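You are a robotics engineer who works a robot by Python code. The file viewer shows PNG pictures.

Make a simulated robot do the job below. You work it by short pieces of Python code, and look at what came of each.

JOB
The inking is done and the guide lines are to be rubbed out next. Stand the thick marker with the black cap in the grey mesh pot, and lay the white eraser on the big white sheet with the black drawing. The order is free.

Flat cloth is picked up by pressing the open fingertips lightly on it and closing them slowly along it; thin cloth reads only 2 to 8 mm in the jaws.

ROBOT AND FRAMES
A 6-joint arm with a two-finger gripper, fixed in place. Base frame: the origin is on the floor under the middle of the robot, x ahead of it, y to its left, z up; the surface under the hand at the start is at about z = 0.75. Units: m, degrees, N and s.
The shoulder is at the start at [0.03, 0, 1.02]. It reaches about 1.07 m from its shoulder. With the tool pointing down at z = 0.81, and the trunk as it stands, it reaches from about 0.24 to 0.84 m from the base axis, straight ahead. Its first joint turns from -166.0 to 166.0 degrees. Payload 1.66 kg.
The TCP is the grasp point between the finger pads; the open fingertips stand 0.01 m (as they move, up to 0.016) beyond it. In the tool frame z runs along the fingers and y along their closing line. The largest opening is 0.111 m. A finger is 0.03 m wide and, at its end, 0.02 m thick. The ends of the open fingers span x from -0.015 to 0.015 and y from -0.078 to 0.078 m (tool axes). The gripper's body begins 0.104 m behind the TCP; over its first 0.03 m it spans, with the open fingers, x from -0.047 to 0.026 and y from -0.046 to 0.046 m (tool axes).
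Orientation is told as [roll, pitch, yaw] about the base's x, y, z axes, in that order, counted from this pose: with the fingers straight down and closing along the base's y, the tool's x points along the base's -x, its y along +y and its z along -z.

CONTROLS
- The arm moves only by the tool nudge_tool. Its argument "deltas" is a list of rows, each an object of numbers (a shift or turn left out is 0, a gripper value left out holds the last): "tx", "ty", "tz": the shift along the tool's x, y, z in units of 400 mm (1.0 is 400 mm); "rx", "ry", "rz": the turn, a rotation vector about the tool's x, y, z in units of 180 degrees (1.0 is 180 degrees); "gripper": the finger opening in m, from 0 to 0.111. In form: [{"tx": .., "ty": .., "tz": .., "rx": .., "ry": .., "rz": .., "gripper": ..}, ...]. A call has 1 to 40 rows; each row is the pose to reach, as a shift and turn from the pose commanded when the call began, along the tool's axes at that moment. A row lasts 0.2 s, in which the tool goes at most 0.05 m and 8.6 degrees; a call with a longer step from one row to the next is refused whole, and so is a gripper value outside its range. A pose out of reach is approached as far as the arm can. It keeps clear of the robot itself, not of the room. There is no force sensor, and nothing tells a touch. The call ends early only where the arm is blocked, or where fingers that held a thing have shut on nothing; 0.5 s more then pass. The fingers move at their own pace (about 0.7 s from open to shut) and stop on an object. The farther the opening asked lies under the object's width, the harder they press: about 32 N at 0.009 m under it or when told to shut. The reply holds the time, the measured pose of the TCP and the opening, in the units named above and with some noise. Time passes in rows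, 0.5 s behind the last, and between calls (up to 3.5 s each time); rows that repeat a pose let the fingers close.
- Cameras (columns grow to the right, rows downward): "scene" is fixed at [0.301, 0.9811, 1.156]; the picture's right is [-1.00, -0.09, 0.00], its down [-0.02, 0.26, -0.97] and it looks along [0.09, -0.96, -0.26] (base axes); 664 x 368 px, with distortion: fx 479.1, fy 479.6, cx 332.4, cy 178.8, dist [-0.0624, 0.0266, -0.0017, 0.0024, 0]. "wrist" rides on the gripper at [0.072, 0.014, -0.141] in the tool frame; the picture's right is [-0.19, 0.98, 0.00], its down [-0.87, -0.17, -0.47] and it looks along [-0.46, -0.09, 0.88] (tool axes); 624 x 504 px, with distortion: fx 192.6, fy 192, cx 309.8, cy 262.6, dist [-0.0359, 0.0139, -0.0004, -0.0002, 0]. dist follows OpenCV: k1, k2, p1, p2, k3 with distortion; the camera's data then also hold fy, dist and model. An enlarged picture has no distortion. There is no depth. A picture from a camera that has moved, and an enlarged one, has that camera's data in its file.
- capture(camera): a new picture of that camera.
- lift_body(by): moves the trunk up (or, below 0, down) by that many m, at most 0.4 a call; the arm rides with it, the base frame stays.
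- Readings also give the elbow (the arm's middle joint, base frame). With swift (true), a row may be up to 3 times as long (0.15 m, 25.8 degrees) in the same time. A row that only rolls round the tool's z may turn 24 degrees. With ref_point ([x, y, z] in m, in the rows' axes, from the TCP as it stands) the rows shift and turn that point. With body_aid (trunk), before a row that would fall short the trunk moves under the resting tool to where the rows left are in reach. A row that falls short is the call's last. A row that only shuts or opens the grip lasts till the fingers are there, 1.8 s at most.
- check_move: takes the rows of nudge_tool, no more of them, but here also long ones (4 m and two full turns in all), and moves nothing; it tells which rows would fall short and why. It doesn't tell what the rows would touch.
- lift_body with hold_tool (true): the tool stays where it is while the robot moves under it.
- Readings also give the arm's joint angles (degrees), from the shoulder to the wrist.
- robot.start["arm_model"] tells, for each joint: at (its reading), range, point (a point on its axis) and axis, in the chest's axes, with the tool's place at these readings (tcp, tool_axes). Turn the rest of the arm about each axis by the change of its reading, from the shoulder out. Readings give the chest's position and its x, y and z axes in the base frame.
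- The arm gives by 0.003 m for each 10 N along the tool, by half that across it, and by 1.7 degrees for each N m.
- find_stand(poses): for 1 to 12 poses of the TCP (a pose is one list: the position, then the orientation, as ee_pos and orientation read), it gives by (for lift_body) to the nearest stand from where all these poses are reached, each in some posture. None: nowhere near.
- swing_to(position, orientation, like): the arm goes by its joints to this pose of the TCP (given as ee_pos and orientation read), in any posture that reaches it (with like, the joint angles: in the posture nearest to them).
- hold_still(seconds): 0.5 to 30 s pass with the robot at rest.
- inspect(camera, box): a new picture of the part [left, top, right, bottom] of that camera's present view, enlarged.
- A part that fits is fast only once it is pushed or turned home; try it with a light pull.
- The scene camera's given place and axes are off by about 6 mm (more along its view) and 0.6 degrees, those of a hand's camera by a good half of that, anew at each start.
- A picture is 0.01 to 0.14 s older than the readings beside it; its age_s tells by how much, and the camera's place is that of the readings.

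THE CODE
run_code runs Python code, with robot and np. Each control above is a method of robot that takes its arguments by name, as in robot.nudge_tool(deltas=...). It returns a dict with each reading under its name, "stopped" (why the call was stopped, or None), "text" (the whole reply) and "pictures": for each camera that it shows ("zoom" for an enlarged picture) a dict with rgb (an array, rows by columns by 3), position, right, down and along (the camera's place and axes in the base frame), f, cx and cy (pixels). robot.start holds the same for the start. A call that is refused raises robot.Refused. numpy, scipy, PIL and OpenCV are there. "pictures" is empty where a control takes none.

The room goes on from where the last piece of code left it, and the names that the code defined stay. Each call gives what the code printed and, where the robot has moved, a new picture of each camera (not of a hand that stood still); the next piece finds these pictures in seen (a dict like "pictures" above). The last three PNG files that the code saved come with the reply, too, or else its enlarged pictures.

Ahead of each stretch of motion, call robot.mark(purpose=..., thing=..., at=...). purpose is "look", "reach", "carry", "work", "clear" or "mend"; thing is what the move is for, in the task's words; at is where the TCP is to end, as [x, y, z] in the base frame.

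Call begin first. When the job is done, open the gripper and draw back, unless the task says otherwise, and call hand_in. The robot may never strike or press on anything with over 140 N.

Request:
begin()

```text
The code runs in /workdir/runs/start0.
time: 0.0
ee_pos: [0.3492, -0.0304, 1.1445]
orientation: [0.0, 0.1, 0.2]
gripper_width: 0.1107
joint angles: [5.5, -19.6, 0.0, 86.5, 0.0, 90.0, -5.5]
elbow: [-0.0935, 0.0123, 1.3749]
trunk travel left (down, up): [-0.017, 0.573]
chest position: [-0.0013, -0.0, 1.0198]
chest axes: [[1.0, -0.0002, 0.0], [0.0002, 1.0, 0.0], [0.0, 0.0, 1.0]]
at 0 s; pictures: scene, wrist
```

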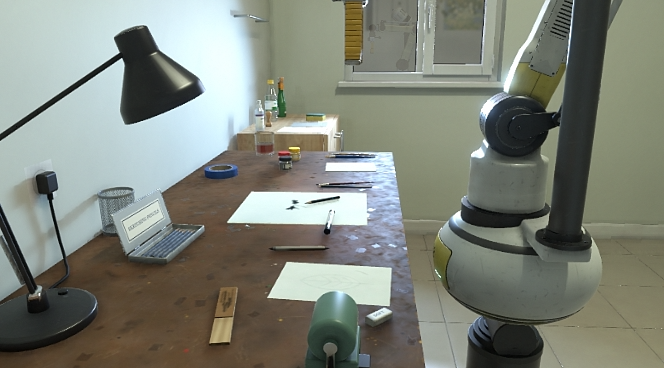

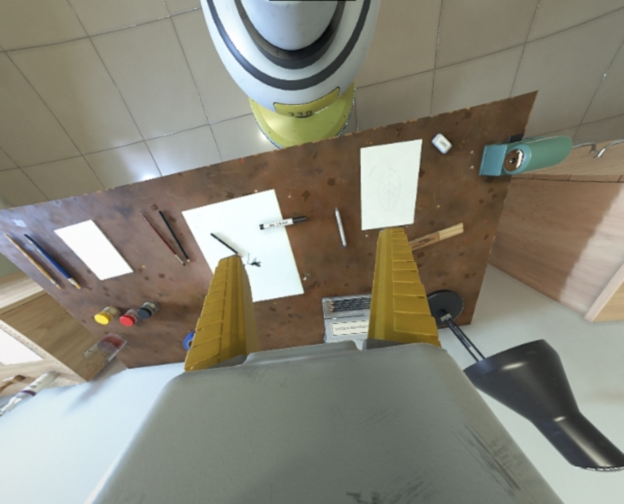

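```python
print(robot.start.keys())
print(robot.start['arm_model'])
for k,v in robot.start['pictures'].items():
    print(k,{a:b for a,b in v.items() if a!='rgb'})
from PIL import Image
def zoom(cam,box,name):
    r=robot.inspect(camera=cam,box=box); p=r['pictures']['zoom']
    Image.fromarray(p['rgb']).save(name); print({a:b for a,b in p.items() if a!='rgb'},p['rgb'].shape); return p
z1=zoom('scene',[220,170,390,260],'z1.png')
z2=zoom('scene',[80,170,220,270],'z2.png')
z3=zoom('wrist',[170,170,350,320],'z3.png')
```

```text
dict_keys(['stopped', 'text', 'time', 'ee_pos', 'orientation', 'gripper_width', 'joint angles', 'elbow', 'trunk travel left (down, up)', 'chest position', 'chest axes', 'pictures', 'arm_model'])
{'at': [5.47, -19.62, 0.0, 86.51, 0.01, 89.99, -5.46], 'range': [[-164.0, 164.0], [-52.0, 84.0], [0.0, 0.0], [28.0, 167.0], [-164.0, 164.0], [-115.0, 115.0], [-172.0, 172.0]], 'point': [[0.03, 0.0, -0.1675], [0.03, 0.0, 0.0], [-0.0075, 0.0036, 0.1058], [-0.0951, 0.012, 0.3527], [0.2483, -0.0209, 0.3737], [0.3478, -0.0304, 0.3737], [0.3478, -0.0304, 0.3087]], 'axis': [[0.0, 0.0, -1.0], [0.0, 0.0, 0.0], [0.0, 0.0, 0.0], [0.0, 0.0, 0.0], [0.9955, -0.0953, 0.0], [0.0953, 0.9955, 0.0001], [0.0002, 0.0001, -1.0]], 'slides': [False, False, False, False, False, False, False], 'tcp': [0.3479, -0.0304, 0.1238], 'tool_axes': [[-1.0, 0.0001, -0.0002], [0.0001, 1.0, 0.0001], [0.0002, 0.0001, -1.0]]}
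scene {'position': array([0.301 , 0.9811, 1.156 ]), 'right': array([-0.9957, -0.0926,  0.    ]), 'down': array([-0.0241,  0.2588, -0.9656]), 'along': array([ 0.0894, -0.9615, -0.26  ]), 'f': 479.1, 'cx': 332.4, 'cy': 178.8, 'fy': 479.6, 'dist': array([-0.0624,  0.0266, -0.0017,  0.0024,  0.    ]), 'model': 'radial', 'age_s': 0.03}
wrist {'position': array([ 0.2774, -0.0165,  1.2867]), 'right': array([1.907e-01, 9.816e-01, 8.000e-04]), 'down': array([ 0.8643, -0.1683,  0.4739]), 'along': array([ 0.4653, -0.0897, -0.8805]), 'f': 192.6, 'cx': 309.8, 'cy': 262.6, 'fy': 192.0, 'dist': array([-0.0359,  0.0139, -0.0004, -0.0002,  0.    ]), 'model': 'radial', 'age_s': 0.037}
{'position': array([0.301 , 0.9811, 1.156 ]), 'right': array([-0.9957, -0.0926,  0.    ]), 'down': array([-0.0241,  0.2588, -0.9656]), 'along': array([ 0.0894, -0.9615, -0.26  ]), 'f': 1861.0, 'cx': 439.9, 'cy': 43.4, 'age_s': 0.03} (370, 664, 3)
{'position': array([0.301 , 0.9811, 1.156 ]), 'right': array([-0.9957, -0.0926,  0.    ]), 'down': array([-0.0241,  0.2588, -0.9656]), 'along': array([ 0.0894, -0.9615, -0.26  ]), 'f': 1737.0, 'cx': 1004.6, 'cy': 31.9, 'age_s': 0.03} (370, 664, 3)
{'position': array([ 0.2774, -0.0165,  1.2867]), 'right': array([1.907e-01, 9.816e-01, 8.000e-04]), 'down': array([ 0.8643, -0.1683,  0.4739]), 'along': array([ 0.4653, -0.0897, -0.8805]), 'f': 632.2, 'cx': 479.3, 'cy': 310.5, 'age_s': 0.037} (503, 624, 3)
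at 0 s; pictures: z1.png, z2.png, z3.png
```

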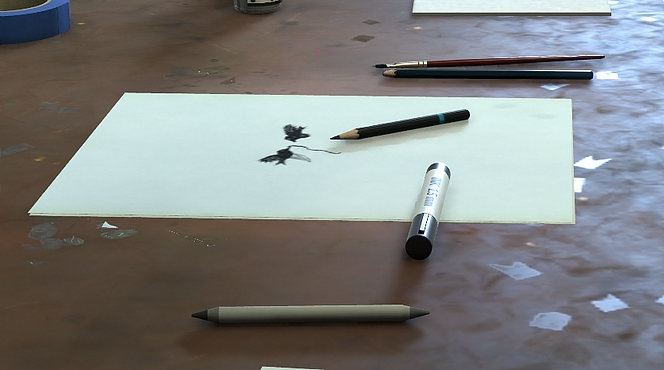

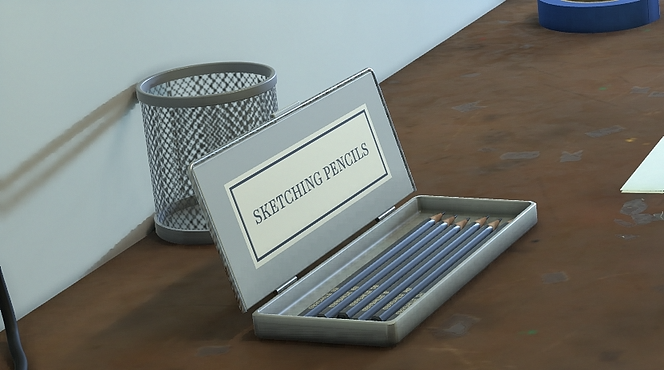

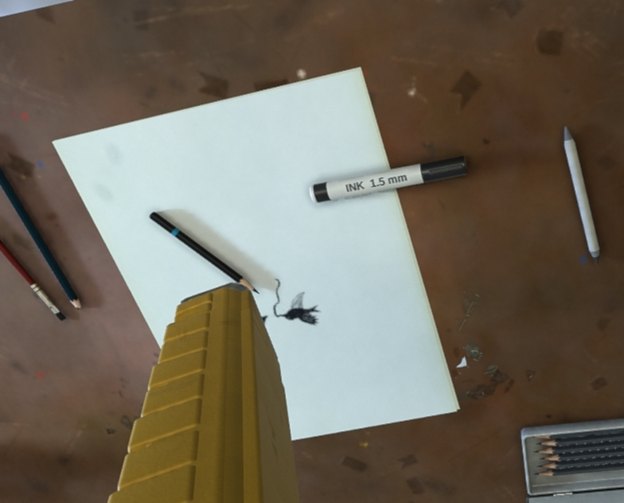

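```python
z4=zoom('scene',[300,270,420,350],'z4.png')
z5=zoom('wrist',[400,100,530,200],'z5.png')
z6=zoom('wrist',[0,180,200,340],'z6.png')
```

```text
{'position': array([0.301 , 0.9811, 1.156 ]), 'right': array([-0.9957, -0.0926,  0.    ]), 'down': array([-0.0241,  0.2588, -0.9656]), 'along': array([ 0.0894, -0.9615, -0.26  ]), 'f': 2179.5, 'cx': 206.0, 'cy': -416.0, 'age_s': 0.03} (370, 664, 3)
{'position': array([ 0.2774, -0.0165,  1.2867]), 'right': array([1.907e-01, 9.816e-01, 8.000e-04]), 'down': array([ 0.8643, -0.1683,  0.4739]), 'along': array([ 0.4653, -0.0897, -0.8805]), 'f': 894.9, 'cx': -423.6, 'cy': 786.3, 'age_s': 0.037} (503, 624, 3)
{'position': array([ 0.2774, -0.0165,  1.2867]), 'right': array([1.907e-01, 9.816e-01, 8.000e-04]), 'down': array([ 0.8643, -0.1683,  0.4739]), 'along': array([ 0.4653, -0.0897, -0.8805]), 'f': 590.2, 'cx': 956.0, 'cy': 259.2, 'age_s': 0.037} (503, 624, 3)
at 0 s; pictures: z4.png, z5.png, z6.png
```

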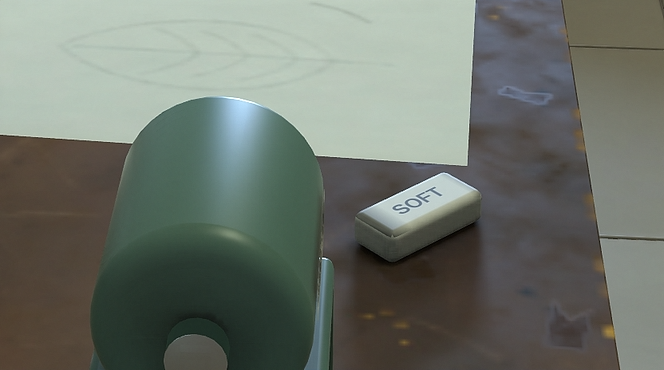

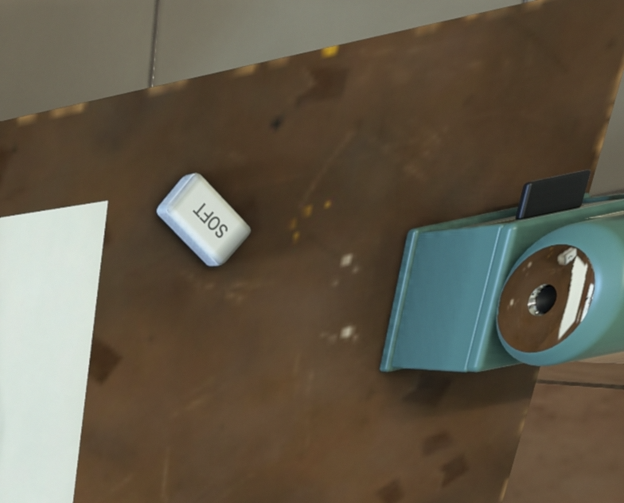

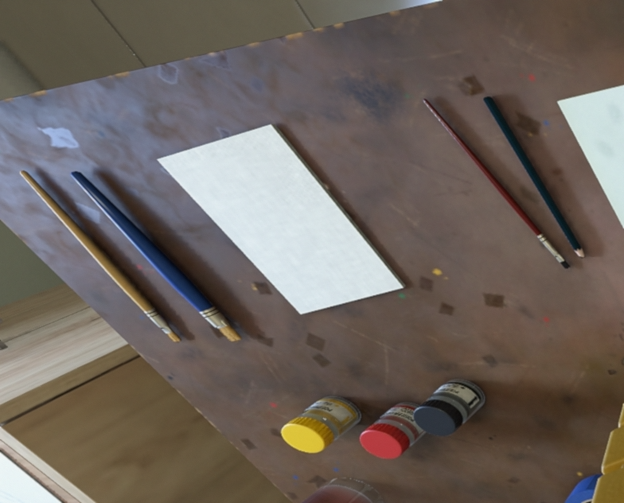

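```python
import cv2
from scipy.spatial.transform import Rotation as Rot
np.set_printoptions(precision=4,suppress=True)
def ray(p,u,v):
    if 'dist' in p:
        K=np.array([[p['f'],0,p['cx']],[0,p['fy'],p['cy']],[0,0,1]])
        x,y=cv2.undistortPoints(np.array([[[u,v]]],float),K,np.array(p['dist']))[0,0]
    else: x,y=(u-p['cx'])/p['f'],(v-p['cy'])/p['f']
    d=x*p['right']+y*p['down']+p['along']; return np.array(p['position']),d/np.linalg.norm(d)
def onz(p,u,v,z):
    o,d=ray(p,u,v); return o+d*(z-o[2])/d[2]
def tri(*obs):
    A=np.zeros((3,3));b=np.zeros(3);rs=[]
    for p,u,v in obs:
        o,d=ray(p,u,v);M=np.eye(3)-np.outer(d,d);A+=M;b+=M@o;rs.append((M,o))
    x=np.linalg.solve(A,b); return x,[round(float(np.linalg.norm(M@(x-o))),4) for M,o in rs]
def proj(p,X):
    X=np.array(X,float)-p['position']; c=np.array([X@p['right'],X@p['down'],X@p['along']])
    x,y=c[0]/c[2],c[1]/c[2]
    if 'dist' in p:
        k1,k2,p1,p2,k3=p['dist'];r=x*x+y*y;s=1+k1*r+k2*r*r
        x,y=x*s+2*p1*x*y+p2*(r+2*x*x),y*s+p1*(r+2*y*y)+2*p2*x*y
    return np.array([p['cx']+p['f']*x,p['cy']+p.get('fy',p['f'])*y])
print('sheet near-left',tri((z1,575,223),(z3,361,67)))
print('sheet far-left',tri((z1,28,214),(z3,458,410)))
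print('sheet near-right',tri((z1,572,98),(z3,52,141)))
print('stump tip',tri((z1,191,316),(z3,597,263)),tri((z1,430,313),(z3,565,126)))
print('pencil tip',tri((z1,330,139),(z3,259,293)),tri((z1,469,114),(z3,152,215)))
print('marker cap end',tri((z1,418,247),(z3,467,166)),'tail',tri((z1,440,169),(z3,310,193)))
print('eraser top',tri((z4,418,201),(z5,209,220)))
print('small sheet corner',tri((z4,467,165),(z5,108,201)))
for n,(u,v) in dict(a=(575,223),b=(28,214),c=(572,98),d=(125,93)).items(): print(n,onz(z1,u,v,.75))
for n,(u,v) in dict(a=(361,67),b=(458,410),c=(52,141)).items(): print(n,onz(z3,u,v,.75))
z7=zoom('scene',[85,178,155,242],'z7.png')
z8=zoom('wrist',[290,270,400,360],'z8.png')
```

```text
sheet near-left (array([ 0.3226, -0.123 ,  0.743 ]), [0.0043, 0.0043])
sheet far-left (array([ 0.6734, -0.1171,  0.7416]), [0.0051, 0.0051])
sheet near-right (array([ 0.3304, -0.3985,  0.7423]), [0.0035, 0.0035])
stump tip (array([0.5299, 0.0456, 0.7457]), [0.0044, 0.0044]) (array([0.3993, 0.0325, 0.7463]), [0.0047, 0.0047])
pencil tip (array([ 0.5004, -0.2747,  0.745 ]), [0.0039, 0.0039]) (array([ 0.4067, -0.341 ,  0.7457]), [0.0047, 0.0047])
marker cap end (array([ 0.4153, -0.0545,  0.751 ]), [0.005, 0.005]) tail (array([ 0.4136, -0.1934,  0.7523]), [0.0036, 0.0036])
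eraser top (array([0.2958, 0.3045, 0.754 ]), [0.0056, 0.0056])
small sheet corner (array([0.2778, 0.2595, 0.7429]), [0.0057, 0.0057])
a [ 0.318  -0.1032  0.75  ]
b [ 0.6593 -0.0875  0.75  ]
c [ 0.3264 -0.3714  0.75  ]
d [ 0.6665 -0.353   0.75  ]
a [ 0.3262 -0.1218  0.75  ]
b [ 0.6736 -0.1159  0.75  ]
c [ 0.3331 -0.3934  0.75  ]
{'position': array([0.301 , 0.9811, 1.156 ]), 'right': array([-0.9957, -0.0926,  0.    ]), 'down': array([-0.0241,  0.2588, -0.9656]), 'along': array([ 0.0894, -0.9615, -0.26  ]), 'f': 2717.2, 'cx': 1556.5, 'cy': 3.8, 'age_s': 0.03} (370, 664, 3)
{'position': array([ 0.2774, -0.0165,  1.2867]), 'right': array([0.1907, 0.9816, 0.0008]), 'down': array([ 0.8643, -0.1683,  0.4739]), 'along': array([ 0.4653, -0.0897, -0.8805]), 'f': 1055.1, 'cx': 115.8, 'cy': -40.9, 'age_s': 0.037} (503, 624, 3)
at 0 s; pictures: z7.png, z8.png
```

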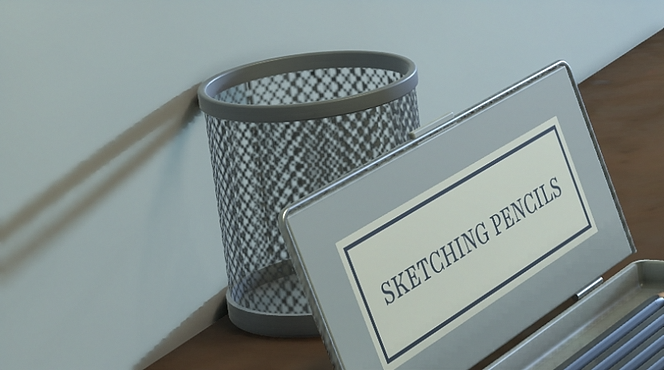

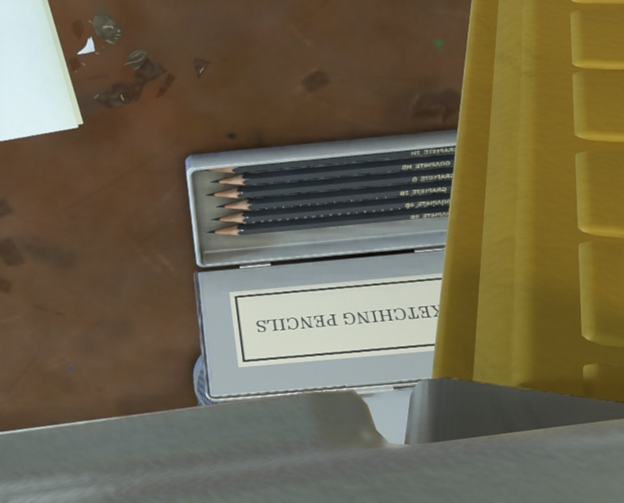

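```python
from scipy.optimize import least_squares
S=robot.start['pictures']['scene']; W0=robot.start['pictures']['wrist']
def adj(p,x):
    q=dict(p);R=Rot.from_rotvec(x[3:6]).as_matrix()
    q['position']=p['position']+x[:3]
    for k in('right','down','along'): q[k]=R@p[k]
    return q
pairs=[((z1,575,223),(z3,361,67),0),((z1,28,214),(z3,458,410),0),((z1,572,98),(z3,52,141),0),((z1,191,316),(z3,597,263),None),((z1,430,313),(z3,565,126),None),((z1,330,139),(z3,259,293),None),((z4,467,165),(z5,108,201),0),((z4,418,201),(z5,209,220),None)]
def res(x):
    r=[]
    for a,b,h in pairs:
        pa=adj(a[0],x[:6]);pb=adj(b[0],x[6:12])
        X,_=tri((pa,)+a[1:],(pb,)+b[1:])
        r+=list((proj(pa,X)-a[1:])/1.5)+list((proj(pb,X)-b[1:])/1.5)
        if h is not None: r.append((X[2]-x[12])/.001)
    r+=list(x[:3]/.006)+list(x[3:6]/.008)+list(x[6:9]/.003)+list(x[9:12]/.004)+[(x[12]-.75)/.01]
    return np.array(r)
s=least_squares(res,np.r_[np.zeros(12),.75]);print(s.x,s.cost); xs=s.x; zt=xs[12]
a7=adj(z7,xs[:6]);a2=adj(z2,xs[:6]);aS=adj(S,xs[:6])
print('pot bottom front',onz(a7,285,337,zt),'left',onz(a7,228,318,zt))
print('back table edge',onz(a7,145,369,zt),onz(a7,663,28,zt),onz(a2,505,0,zt))
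print('tin',onz(a2,255,338,zt),onz(a2,392,347,zt),onz(a2,537,222,zt))
print('tin top corner',tri((a7,566,62),(adj(z8,xs[6:12]),205,398)))
print('lamp base',onz(aS,40,325,zt), 'shade',tri((aS,163,108),(W0,505,355)),tri((aS,133,30),(W0,600,462)))
print('sharpener',tri((aS,335,300),(W0,515,160)))
```

```text
[ 0.0062 -0.0013 -0.0003 -0.0011 -0.007  -0.0024 -0.0015  0.0003  0.0006
  0.0008  0.002   0.0034  0.7444] 2.3924177061797014
pot bottom front [0.9159 0.0021 0.7444] left [ 0.9509 -0.0162  0.7444]
back table edge [0.9531 0.0383 0.7444] [ 0.954  -0.4652  0.7444] [ 0.9546 -0.6416  0.7444]
tin [0.8056 0.1317 0.7444] [0.7242 0.1371 0.7444] [ 0.7105 -0.0529  0.7444]
tin top corner (array([ 0.818 , -0.0636,  0.8439]), [0.0009, 0.0009])
lamp base [0.8309 0.3723 0.7444] shade (array([0.6382, 0.2638, 1.0729]), [0.0001, 0.0001]) (array([0.6714, 0.2707, 1.1899]), [0.0001, 0.0001])
sharpener (array([0.3575, 0.409 , 0.8351]), [0.0002, 0.0002])
at 0 s; pictures: none, as the robot has not moved
```

```python
im=Image.fromarray(z7['rgb']).crop((170,30,450,350)).resize((1120,1280),Image.BICUBIC);im.save('p.png')
```

```text
at 0 s; pictures: p.png
```

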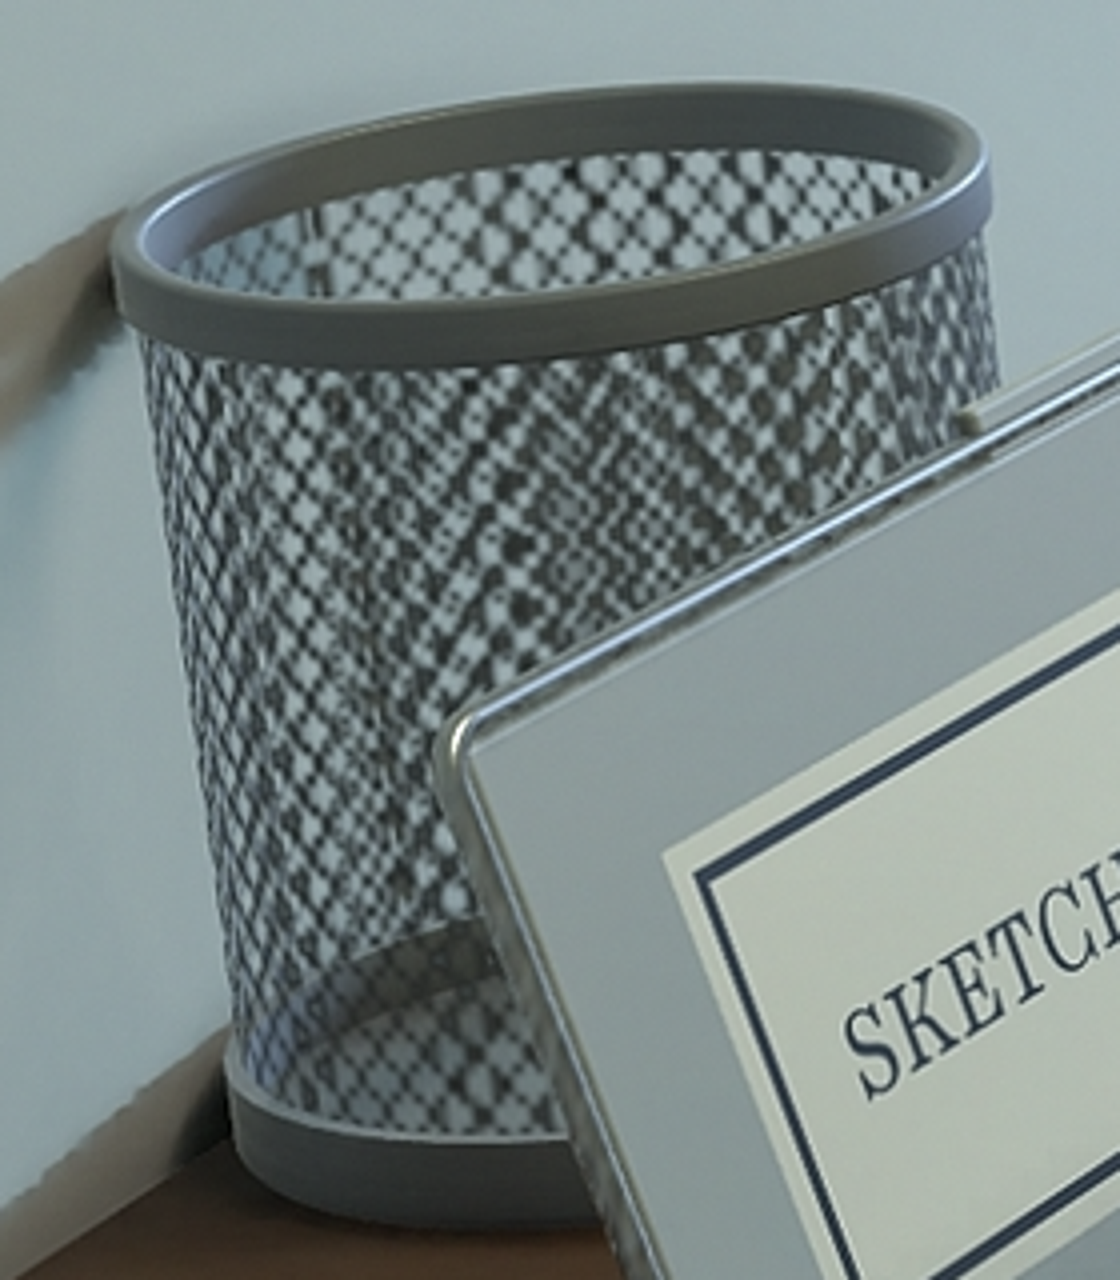

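```python
cv=lambda L:[(170+(u+.5)/4-.5,30+(v+.5)/4-.5) for u,v in L]
rim=cv([(112,245),(135,205),(200,168),(320,125),(500,92),(700,79),(850,88),(950,112),(986,150),(950,205),(800,258),(600,297),(400,313),(250,310),(150,287)])
foot=cv([(235,1150),(270,1187),(340,1213),(450,1228),(590,1226)])
def rp(x):
    r=[np.linalg.norm(onz(a7,u,v,x[2])[:2]-x[:2])-x[3] for u,v in rim]+[np.linalg.norm(onz(a7,u,v,zt)[:2]-x[:2])-x[4] for u,v in foot]
    return np.array(r)
s=least_squares(rp,[.91,-.04,.85,.045,.04]);print(s.x,s.fun)
aw=lambda p:adj(p,xs[6:12]); asn=lambda p:adj(p,xs[:6])
print('marker',onz(aw(z3),467,166,zt+.009),onz(aw(z3),310,193,zt+.009),onz(aw(z3),421,173,zt+.009))
print('marker width',onz(aw(z3),440,159,zt+.009),onz(aw(z3),443,180,zt+.009),onz(asn(z1),405,247,zt+.009),onz(asn(z1),433,247,zt+.009))
print('eraser top corners',[onz(asn(z4),u,v,zt+.012) for u,v in[(356,213),(392,237),(480,192),(445,172)]])
print('eraser bottom',[onz(asn(z4),u,v,zt) for u,v in[(357,241),(391,263),(480,219)]])
print('eraser wrist',[onz(aw(z5),u,v,zt+.008) for u,v in[(156,210),(193,171),(252,230),(214,268)]])
print('sheet',[onz(asn(z1),u,v,zt) for u,v in[(575,223),(28,214),(572,98),(125,93)]])
print('drawing',[onz(asn(z1),u,v,zt) for u,v in[(258,161),(340,153),(295,125)]])
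print('sharp',[onz(aw(z5),u,v,zt) for u,v in[(408,230),(381,371)]])
```

```text
[ 0.9162 -0.0391  0.8418  0.0422  0.0409] [-0.0014 -0.0008 -0.0002  0.0018  0.0017  0.0002 -0.0012 -0.0014 -0.001
  0.0012  0.0007  0.0005  0.0001  0.0003 -0.0006  0.0004 -0.0003 -0.0005
 -0.0001  0.0004]
marker [ 0.4174 -0.0532  0.7534] [ 0.415  -0.1922  0.7534] [ 0.4159 -0.0931  0.7534]
marker width [ 0.4072 -0.0745  0.7534] [ 0.4255 -0.0759  0.7534] [ 0.4241 -0.0506  0.7534] [ 0.4075 -0.0518  0.7534]
eraser top corners [array([0.3187, 0.3159, 0.7564]), array([0.3064, 0.3299, 0.7564]), array([0.2763, 0.299 , 0.7564]), array([0.2881, 0.2865, 0.7564])]
eraser bottom [array([0.3183, 0.3139, 0.7444]), array([0.3066, 0.3265, 0.7444]), array([0.2759, 0.2965, 0.7444])]
eraser wrist [array([0.2883, 0.2798, 0.7524]), array([0.2748, 0.296 , 0.7524]), array([0.3064, 0.3288, 0.7524]), array([0.3203, 0.3122, 0.7524])]
sheet [array([ 0.3247, -0.1226,  0.7444]), array([ 0.6737, -0.1138,  0.7444]), array([ 0.3326, -0.3963,  0.7444]), array([ 0.6808, -0.3864,  0.7444])]
drawing [array([ 0.5462, -0.2292,  0.7444]), array([ 0.4919, -0.2506,  0.7444]), array([ 0.5343, -0.3132,  0.7444])]
sharp [array([0.322 , 0.4133, 0.7444]), array([0.3897, 0.4148, 0.7444])]
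at 0 s; pictures: none, as the robot has not moved
```

```python
R0=np.diag([-1.,1,-1])
def RT(o): return Rot.from_euler('xyz',o,degrees=True).as_matrix()@R0
def OR(R): return Rot.from_matrix(R@R0).as_euler('xyz',degrees=True)
for a in (45,55,60):
    og=[0,90-a,89]; print(a,RT(og))
    print(robot.find_stand(poses=[[.297,.305,.76,0,0,46],[.59,-.2,.76,0,0,70],[.416,-.07,.767]+og,[.916,-.039,.865,0,-a,0],[.916,-.039,1.0,0,-a,0]])['text'])
z9=zoom('scene',[300,0,410,75],'z9.png')
z10=zoom('wrist',[340,200,460,350],'z10.png')
```

```text
45 [[-0.0123 -0.9998 -0.0123]
 [-0.707   0.0175 -0.707 ]
 [ 0.7071  0.     -0.7071]]
by: None
55 [[-0.0143 -0.9998 -0.01  ]
 [-0.819   0.0175 -0.5735]
 [ 0.5736  0.     -0.8192]]
by: None
60 [[-0.0151 -0.9998 -0.0087]
 [-0.8659  0.0175 -0.4999]
 [ 0.5    -0.     -0.866 ]]
by: None
{'position': array([0.301 , 0.9811, 1.156 ]), 'right': array([-0.9957, -0.0926,  0.    ]), 'down': array([-0.0241,  0.2588, -0.9656]), 'along': array([ 0.0894, -0.9615, -0.26  ]), 'f': 2334.3, 'cx': 221.9, 'cy': 876.2, 'age_s': 0.03} (370, 664, 3)
{'position': array([ 0.2774, -0.0165,  1.2867]), 'right': array([0.1907, 0.9816, 0.0008]), 'down': array([ 0.8643, -0.1683,  0.4739]), 'along': array([ 0.4653, -0.0897, -0.8805]), 'f': 630.8, 'cx': 11.0, 'cy': 209.4, 'age_s': 0.037} (503, 624, 3)
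at 0 s; pictures: scene, wrist, z9.png, z10.png
```

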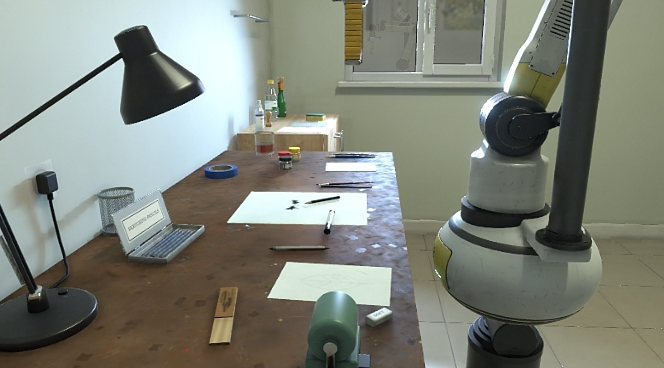

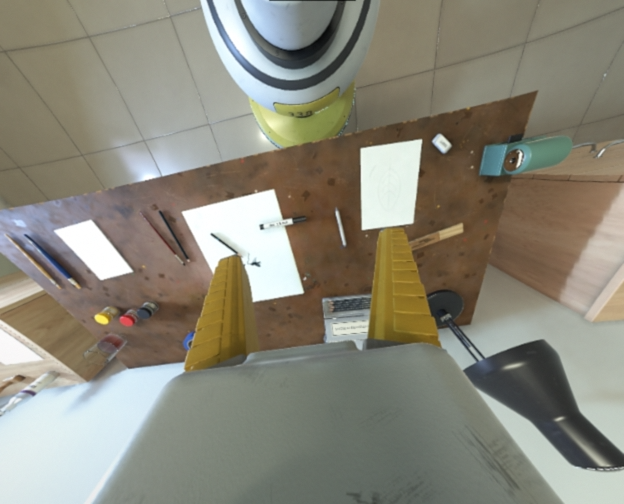

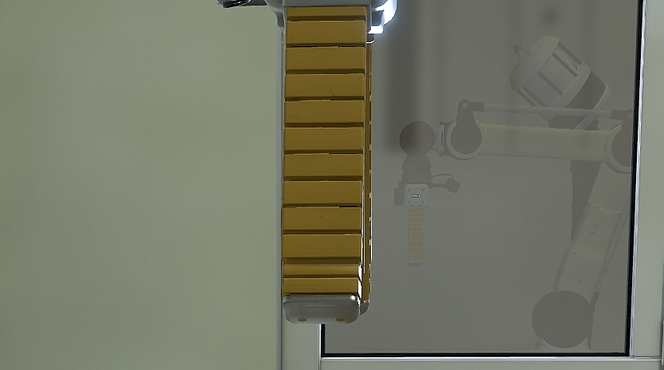

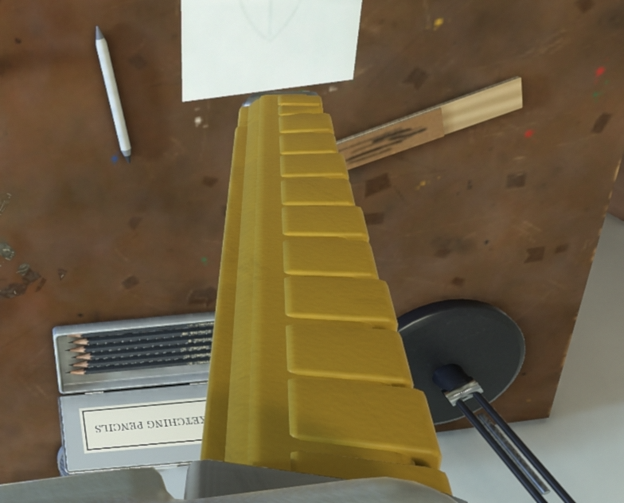

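```python
def fs(p): return robot.find_stand(poses=[p])['text']
print('eraser',fs([.297,.305,.76,0,0,46]),fs([.59,-.2,.76,0,0,70]))
for a in (40,45,50,55,60,70,80,90):
    print(a,'grab cap',fs([.416,-.07,.767,0,90-a,89]),'| grab tail',fs([.416,-.175,.767,0,90-a,-91]),'| pot',fs([.916,-.039,.865,0,-a,0]),fs([.916,-.039,1.0,0,-a,0]))
```

```text
eraser by: 0.0 by: 0.0
40 grab cap by: None | grab tail by: None | pot by: 0.0 by: 0.1
45 grab cap by: None | grab tail by: None | pot by: 0.0 by: 0.1
50 grab cap by: None | grab tail by: 0.0 | pot by: 0.0 by: 0.1
55 grab cap by: None | grab tail by: 0.0 | pot by: 0.0 by: 0.1
60 grab cap by: None | grab tail by: 0.0 | pot by: 0.0 by: 0.1
70 grab cap by: 0.0 | grab tail by: 0.0 | pot by: 0.0 by: 0.0
80 grab cap by: 0.0 | grab tail by: 0.0 | pot by: 0.0 by: 0.0
90 grab cap by: 0.0 | grab tail by: 0.0 | pot by: 0.0 by: 0.0
at 0 s; pictures: scene, wrist
```

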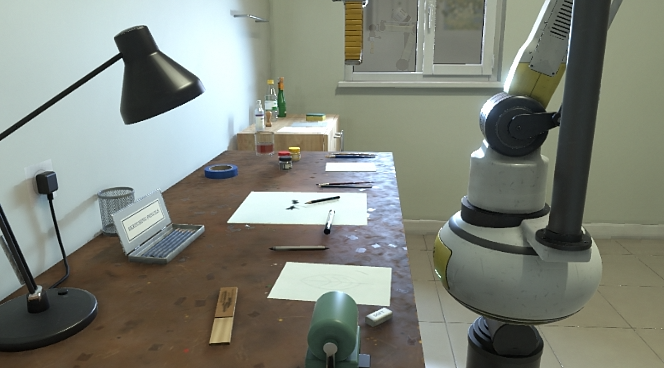

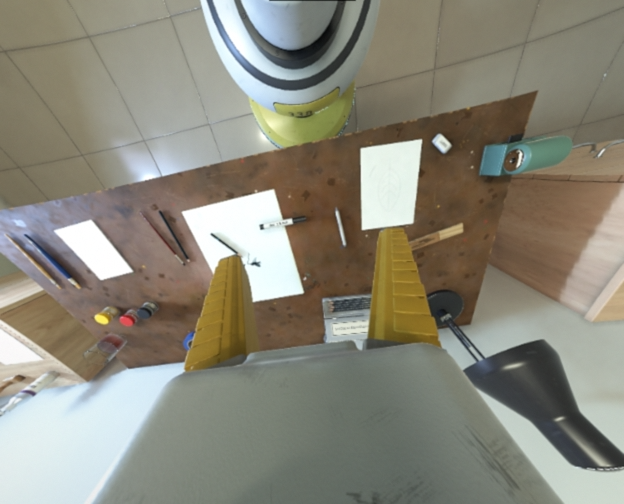

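```python
cmdP=np.array([.3483,-.0304,1.144]); cmdR=RT([0,0,0])
def rows_of(poses):
    rows=[]
    for p,R,g in poses:
        t=cmdR.T@(np.array(p)-cmdP)/.4; r=Rot.from_matrix(cmdR.T@R).as_rotvec()/np.pi
        d=dict(zip(('tx','ty','tz','rx','ry','rz'),map(float,np.r_[t,r])))
        if g is not None: d['gripper']=float(g)
        rows.append(d)
    return rows
def chk(L): 
    r=robot.check_move(deltas=rows_of([(p[:3],RT(p[3:]),None) for p in L])); return r['text']
for a in (45,55,60,65):
    print(a,chk([[.416,-.07,.9,0,90-a,89],[.416,-.07,.767,0,90-a,89]]))
print(chk([[.416,-.175,.9,0,45,-91],[.416,-.175,.767,0,45,-91]]))
print(chk([[.416,-.175,.9,0,35,-91],[.416,-.175,.767,0,35,-91]]))
for a in (50,55,60,65,70):
    print(a,chk([[.7,-.039,1.0,0,-a,0],[.916,-.039,.99,0,-a,0],[.916,-.039,.865,0,-a,0]]))
```

```text
45 would fall short: row 2 (row 2: joint 3 at its end (1 is at the shoulder); short by 0.039 m and 0.0 degrees; no clear posture reaches the last pose from here; it does with the tool turned by [0.0, 11.0, -11.0] degrees about the base axes; with body_aid the robot looks for a place from which the rows are in reach)
55 would fall short: row 2 (row 2: joint 3 at its end (1 is at the shoulder); short by 0.016 m and 0.0 degrees; no clear posture reaches the last pose from here; it does with the tool turned by [0.0, 12.0, -9.0] degrees about the base axes; with body_aid the robot looks for a place from which the rows are in reach)
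60 would fall short: row 2 (row 2: joint 3 at its end (1 is at the shoulder); short by 0.006 m and 0.0 degrees; no clear posture reaches the last pose from here; it does with the tool turned by [-10.0, 9.0, -5.0] degrees about the base axes; with body_aid the robot looks for a place from which the rows are in reach)
65 every row is in reach
would fall short: row 1, 2 (row 1: joint 5 at its end (1 is at the shoulder); short by 0.041 m and 14.0 degrees; no clear posture reaches the last pose from here; it does with the tool turned by [0.0, -11.0, -11.0] degrees about the base axes; with body_aid the robot looks for a place from which the rows are in reach)
every row is in reach
50 every row is in reach
55 every row is in reach
60 every row is in reach
65 every row is in reach
70 every row is in reach
at 0 s; pictures: scene, wrist
```

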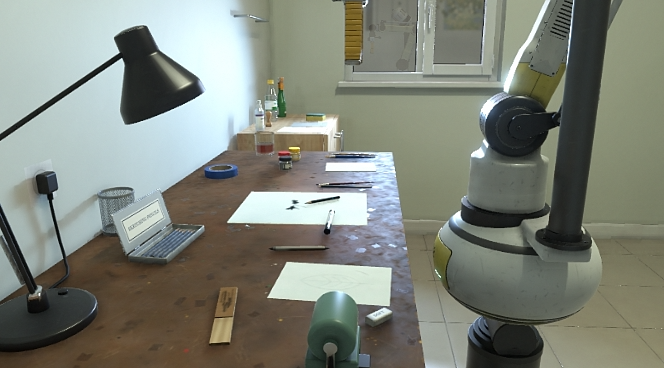

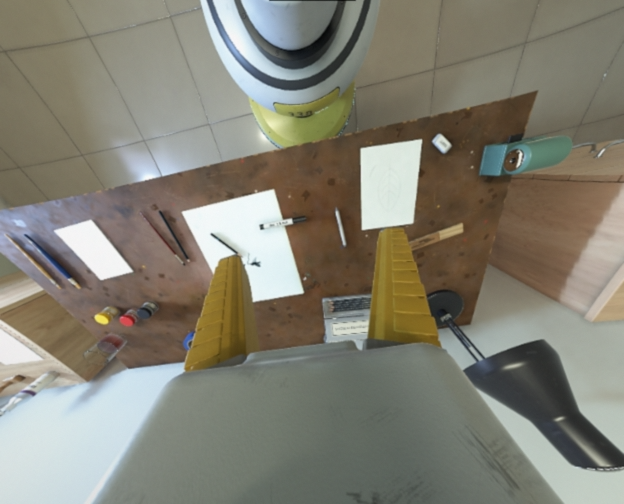

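```python
from scipy.spatial.transform import Slerp
from scipy.special import comb
cmdG=.111
def plan(ctrl,o,g=None,vmax=.045,wmax=7.8,rspan=(0,1),gspan=(0,1),nmin=3):
    """Bezier from the commanded pose through control points to ctrl[-1], eased"""
    P=np.array([cmdP]+[np.array(c,float) for c in ctrl]);n=len(P)-1
    R1=RT(o) if np.shape(o)==(3,) else o
    sl=Slerp([0,1],Rot.from_matrix([cmdR,R1])); g1=cmdG if g is None else g
    u=np.linspace(0,1,600); B=np.array([comb(n,i)*u**i*(1-u)**(n-i) for i in range(n+1)]).T@P
    f=lambda x,sp:np.clip((x-sp[0])/(sp[1]-sp[0]),0,1)
    ang=np.degrees(Rot.from_matrix(cmdR.T@R1).magnitude())
    c=np.maximum(np.linalg.norm(np.diff(B,axis=0),axis=1)/vmax,np.diff(f(u,rspan))*ang/wmax)+1e-9
    C=np.r_[0,np.cumsum(c)]
    N=nmin
    while True:
        w=np.minimum(1,np.minimum(np.arange(1,N+1),np.arange(N,0,-1))/2.5)
        if w.sum()>=C[-1]: break
        N+=1
    us=np.interp(np.cumsum(w)/w.sum()*C[-1],C,u)
    return [(np.array([np.interp(x,u,B[:,k]) for k in range(3)]),sl(float(f(x,rspan))).as_matrix(),cmdG+(g1-cmdG)*f(x,gspan)) for x in us]
def go(poses,check=True):
    global cmdP,cmdR,cmdG,last
    rows=rows_of(poses)
    if check:
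        t=robot.check_move(deltas=rows)['text']
        if 'every row' not in t: print('NOT RUN',t); return None
    r=robot.nudge_tool(deltas=rows); last=r
    cmdP,cmdR,cmdG=np.array(poses[-1][0]),poses[-1][1],poses[-1][2]
    print(len(rows),'rows; cmd',cmdP,OR(cmdR));print(r['text']); return r
robot.mark(purpose='reach',thing='white eraser',at=[.297,.305,.762])
r=go(plan([[.31,.25,1.0],[.297,.305,.90],[.297,.305,.815]],[0,0,46],.055))
```

```text
13 rows; cmd [0.297 0.305 0.815] [ 0.  0. 46.]
time: 3.1
ee_pos: [0.2987, 0.3062, 0.8122]
orientation: [-0.1, -0.1, 45.8]
gripper_width: 0.055
joint angles: [-48.8, 22.4, 0.0, 151.7, -0.1, 89.9, 3.1]
elbow: [0.1224, 0.1094, 1.3658]
joints allow a turn about the tool's z of: [170.0, -170.0]
trunk travel left (down, up): [-0.017, 0.573]
chest position: [-0.0013, -0.0, 1.0198]
chest axes: [[1.0, 0.0, 0.0], [0.0, 1.0, 0.0], [0.0, 0.0, 1.0]]
at 3 s; pictures: scene, wrist
```

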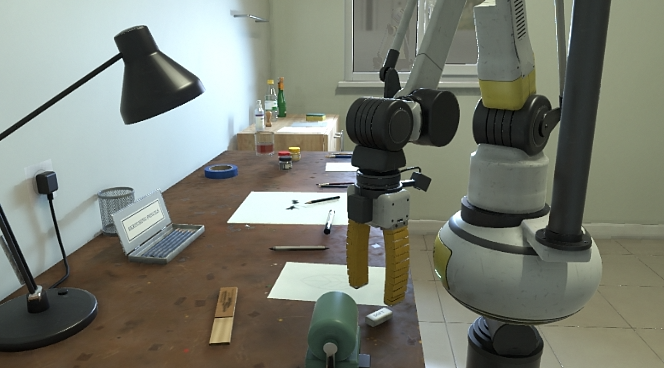

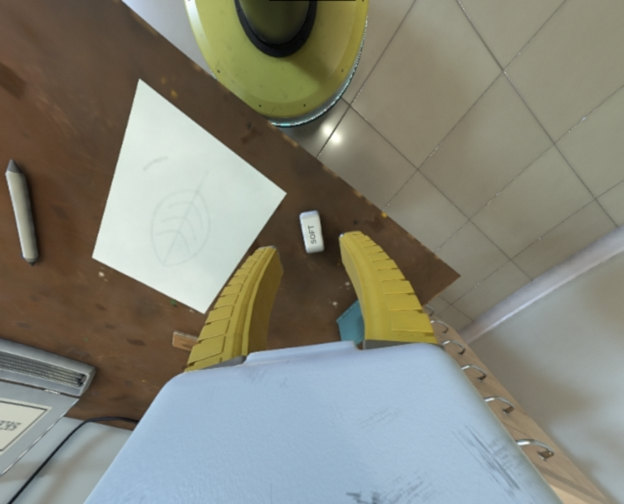

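```python
W1=seen['wrist'];S1=seen['scene'];r1=last
y1=zoom('wrist',[245,180,375,285],'y1.png')
y2=zoom('scene',[320,255,440,335],'y2.png')
y3=zoom('wrist',[0,60,300,330],'y3.png')
print(robot.capture(camera='wrist')['text'])
```

```text
{'position': array([0.2376, 0.2641, 0.9531]), 'right': array([-0.5707,  0.8211, -0.002 ]), 'down': array([0.722 , 0.5029, 0.4751]), 'along': array([ 0.3912,  0.2697, -0.8799]), 'f': 912.3, 'cx': 310.9, 'cy': 395.9, 'age_s': 0.027} (503, 624, 3)
{'position': array([0.301 , 0.9811, 1.156 ]), 'right': array([-0.9957, -0.0926,  0.    ]), 'down': array([-0.0241,  0.2588, -0.9656]), 'along': array([ 0.0894, -0.9615, -0.26  ]), 'f': 2181.8, 'cx': 113.8, 'cy': -347.7, 'age_s': 0.02} (370, 664, 3)
{'position': array([0.2376, 0.2641, 0.9531]), 'right': array([-0.5707,  0.8211, -0.002 ]), 'down': array([0.722 , 0.5029, 0.4751]), 'along': array([ 0.3912,  0.2697, -0.8799]), 'f': 350.0, 'cx': 601.0, 'cy': 377.4, 'age_s': 0.027} (503, 624, 3)
taken
at 3 s; pictures: y1.png, y2.png, y3.png
```

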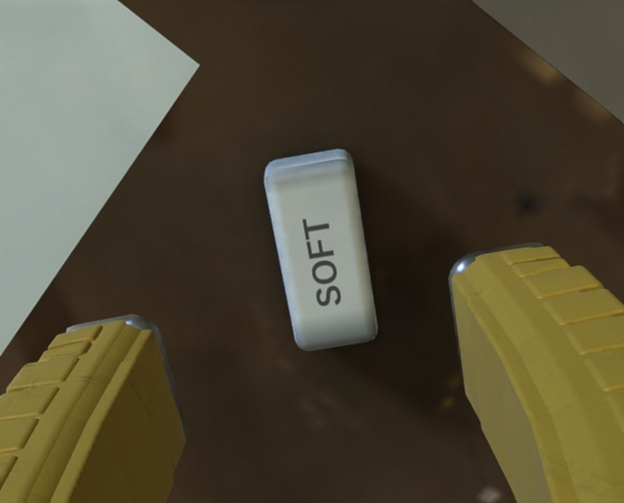

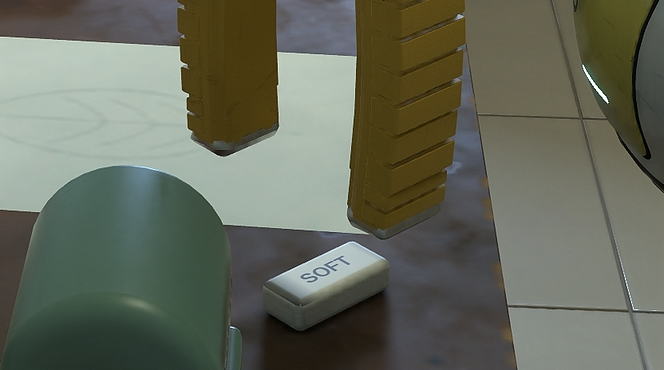

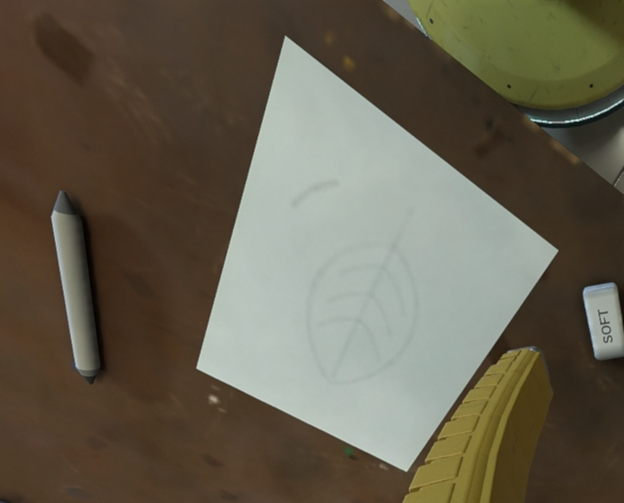

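```python
def crop(p,box,k,name):
    im=Image.fromarray(p['rgb']).crop(box);im.resize((im.width*k,im.height*k),Image.BICUBIC).save(name)
crop(W0,(325,125,465,255),8,'a.png');crop(S,(260,235,400,315),8,'b.png');crop(y2,(160,90,470,260),4,'c.png')
```

```text
at 3 s; pictures: a.png, b.png, c.png
```

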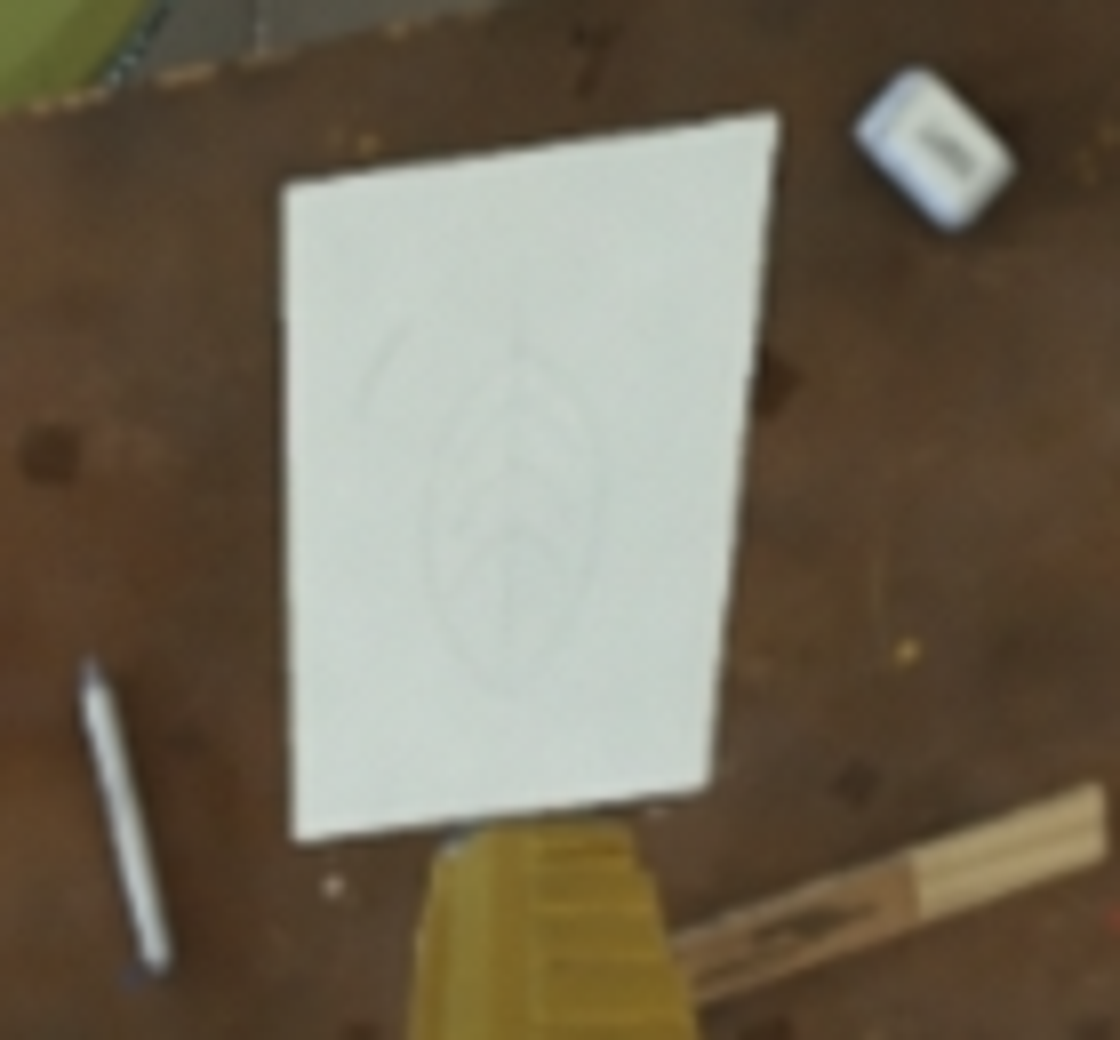

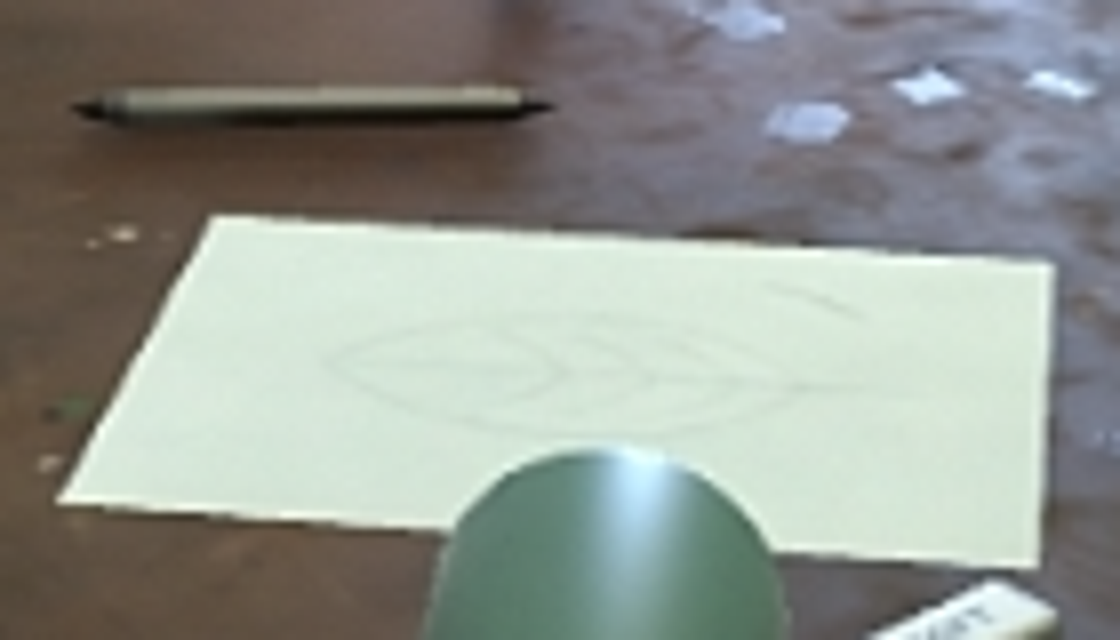

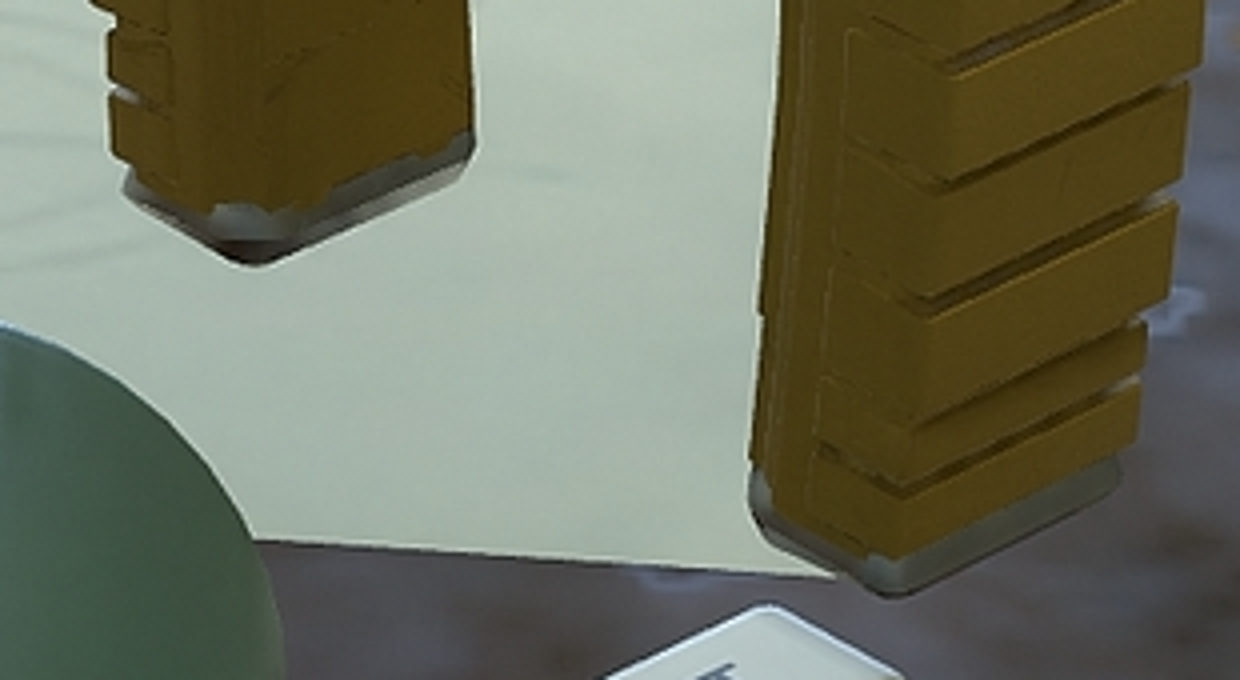

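```python
def cc(box,k,u,v): return (box[0]+(u+.5)/k-.5,box[1]+(v+.5)/k-.5)
A=lambda u,v:('w0',W0)+cc((325,125),8,u,v); Bq=lambda u,v:('s',S)+cc((260,235),8,u,v)
pts={
 'big1':([('s',z1,575,223),('w0',z3,361,67)],0.001),
 'big2':([('s',z1,28,214),('w0',z3,458,410)],0.001),
 'big3':([('s',z1,572,98),('w0',z3,52,141)],0.001),
 'st1':([('s',z1,191,316),('w0',z3,597,263),('w1',y3,91,384)],None),
 'st2':([('s',z1,430,313),('w0',z3,565,126),('w1',y3,62,190)],None),
 'pen':([('s',z1,330,139),('w0',z3,259,293)],None),
 'sm1':([('s',z4,467,165),('w0',z5,108,201),('w1',y1,199,65)],0),
 'sm2':([Bq(1056,264),A(283,186),('w1',y3,285,36)],0),
 'sm3':([Bq(210,213),A(293,842),('w1',y3,196,368)],0),
 'sm4':([Bq(55,503),A(709,787),('w1',y3,407,471)],0),
 'soft':([('s',z4,417,201),('w0',z5,210,220),('w1',y1,322,264)],None),
 'tin':([('s',z7,566,62),('w0',z8,205,398)],None)}
def camfix(view,p,x,views):
    if view=='s': return adj(p,x[:6])
    M=np.array([p['right'],p['down'],p['along']]).T
    e=np.r_[M@x[6:9],M@x[9:12]]
    if view in views: i=views.index(view); e=e+x[13+6*i:19+6*i]
    return adj(p,e)
def bundle():
    global XB,VW,zt,PT
    VW=sorted({o[0] for ob,_ in pts.values() for o in ob}-{'s'}); PT={}
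    def res(x):
        r=[]
        for n,(ob,h) in pts.items():
            O=[(camfix(o[0],o[1],x,VW),o[2],o[3]) for o in ob]
            X,e=tri(*O);PT[n]=(X,e)
            for o,q in zip(ob,O): r+=list((proj(q[0],X)-q[1:])/q[0]['f']/(.0008 if o[0]=='s' else .002))
            if h is not None: r.append((X[2]-h-x[12])/.0007)
        r+=list(x[:3]/.005)+list(x[3:6]/.007)+list(x[6:9]/.003)+list(x[9:12]/.004)+[(x[12]-.75)/.01]
        for i in range(len(VW)): r+=list(x[13+6*i:16+6*i]/.0007)+list(x[16+6*i:19+6*i]/.002)
        return np.array(r)
    x0=np.zeros(13+6*len(VW));x0[12]=.745
    s=least_squares(res,x0,x_scale=.003,loss='soft_l1');XB=s.x;zt=XB[12];res(XB)
    print(XB,s.cost,'sd zt',np.sqrt(np.linalg.inv(s.jac.T@s.jac)[12,12]))
    for n,v in PT.items(): print(n,*v)
C=lambda view,p:camfix(view,p,XB,VW)
bundle()
h=PT['soft'][0][2]
E=[onz(C('w1',y1),u,v,h-.002) for u,v in[(265,170),(353,157),(379,340),(296,351)]];print(E,np.mean(E,0))
d=(E[2]+E[3]-E[0]-E[1]);print(np.degrees(np.arctan2(d[1],d[0])),np.linalg.norm(d)/2,np.linalg.norm(E[0]-E[1]))
# fingertip corners in tool frame
Rm=RT(r1['orientation']);Pm=np.array(r1['ee_pos'])
for a,b in [((470,160),(152,321)),((755,525),(470,390)),((1120,480),(548,244))]:
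    X,e=tri((C('s',y2),)+cc((160,90),4,*a),(C('w1',y1),)+b);print(Rm.T@(X-Pm),e)
```

```text
[ 0.0021 -0.0007 -0.0028 -0.0032 -0.0088 -0.0015 -0.0019  0.0003 -0.0016
  0.0057  0.0037 -0.0019  0.7434 -0.0002 -0.      0.     -0.0003  0.0012
  0.0001  0.0001  0.      0.0001  0.0009  0.0004  0.0006] 10.569406920614385 sd zt 0.0034052448504159364
big1 [ 0.3226 -0.1231  0.7442] [0.0001, 0.0001]
big2 [ 0.6722 -0.1154  0.7444] [0.0003, 0.0003]
big3 [ 0.3305 -0.3972  0.7446] [0.0, 0.0]
st1 [0.5295 0.0467 0.7477] [0.0002, 0.0003, 0.0004]
st2 [0.399  0.0327 0.7475] [0.0003, 0.0004, 0.0002]
pen [ 0.4999 -0.2731  0.7477] [0.0002, 0.0002]
sm1 [0.2773 0.2599 0.7434] [0.0004, 0.0007, 0.0004]
sm2 [0.2693 0.1102 0.7428] [0.0002, 0.0005, 0.0003]
sm3 [0.4817 0.0987 0.7432] [0.0011, 0.0008, 0.0006]
sm4 [0.488  0.2494 0.744 ] [0.0005, 0.0004, 0.0004]
soft [0.2956 0.3058 0.7549] [0.0003, 0.0003, 0.0001]
tin [ 0.8157 -0.0645  0.8438] [0.0004, 0.0004]
[array([0.2857, 0.2834, 0.7529]), array([0.2722, 0.2976, 0.7529]), array([0.3042, 0.3289, 0.7529]), array([0.3181, 0.3141, 0.7529])] [0.295  0.306  0.7529]
43.897102864280804 0.04474095524629854 0.019628800560064268
[ 0.0107 -0.0301  0.0193] [0.0002, 0.0002]
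[-0.0158  0.0289  0.02  ] [0.0006, 0.0006]
[0.0115 0.0454 0.0194] [0.0004, 0.0004]
at 3 s; pictures: none, as the robot has not moved
```

```python
def ony(p,u,v,y):
    o,d=ray(p,u,v); return o+d*(y-o[1])/d[1]
for uv in [(283,310),(360,310),(321,323),(321,296)]: print(ony(C('s',z9),*uv,-.0304+.075))
print(ony(C('s',z9),365,314,-.0304-.056))
for i in range(3):
    c=robot.capture(camera='wrist');print(c['pictures']['wrist']['position'],c.get('ee_pos'))
```

```text
[0.365  0.0446 1.1332]
[0.335  0.0446 1.133 ]
[0.3502 0.0446 1.1282]
[0.3502 0.0446 1.1384]
[ 0.3372 -0.0864  1.1284]
[0.2376 0.2641 0.9531] None
[0.2376 0.2641 0.9531] None
[0.2376 0.2641 0.9531] None
at 3 s; pictures: none, as the robot has not moved
```

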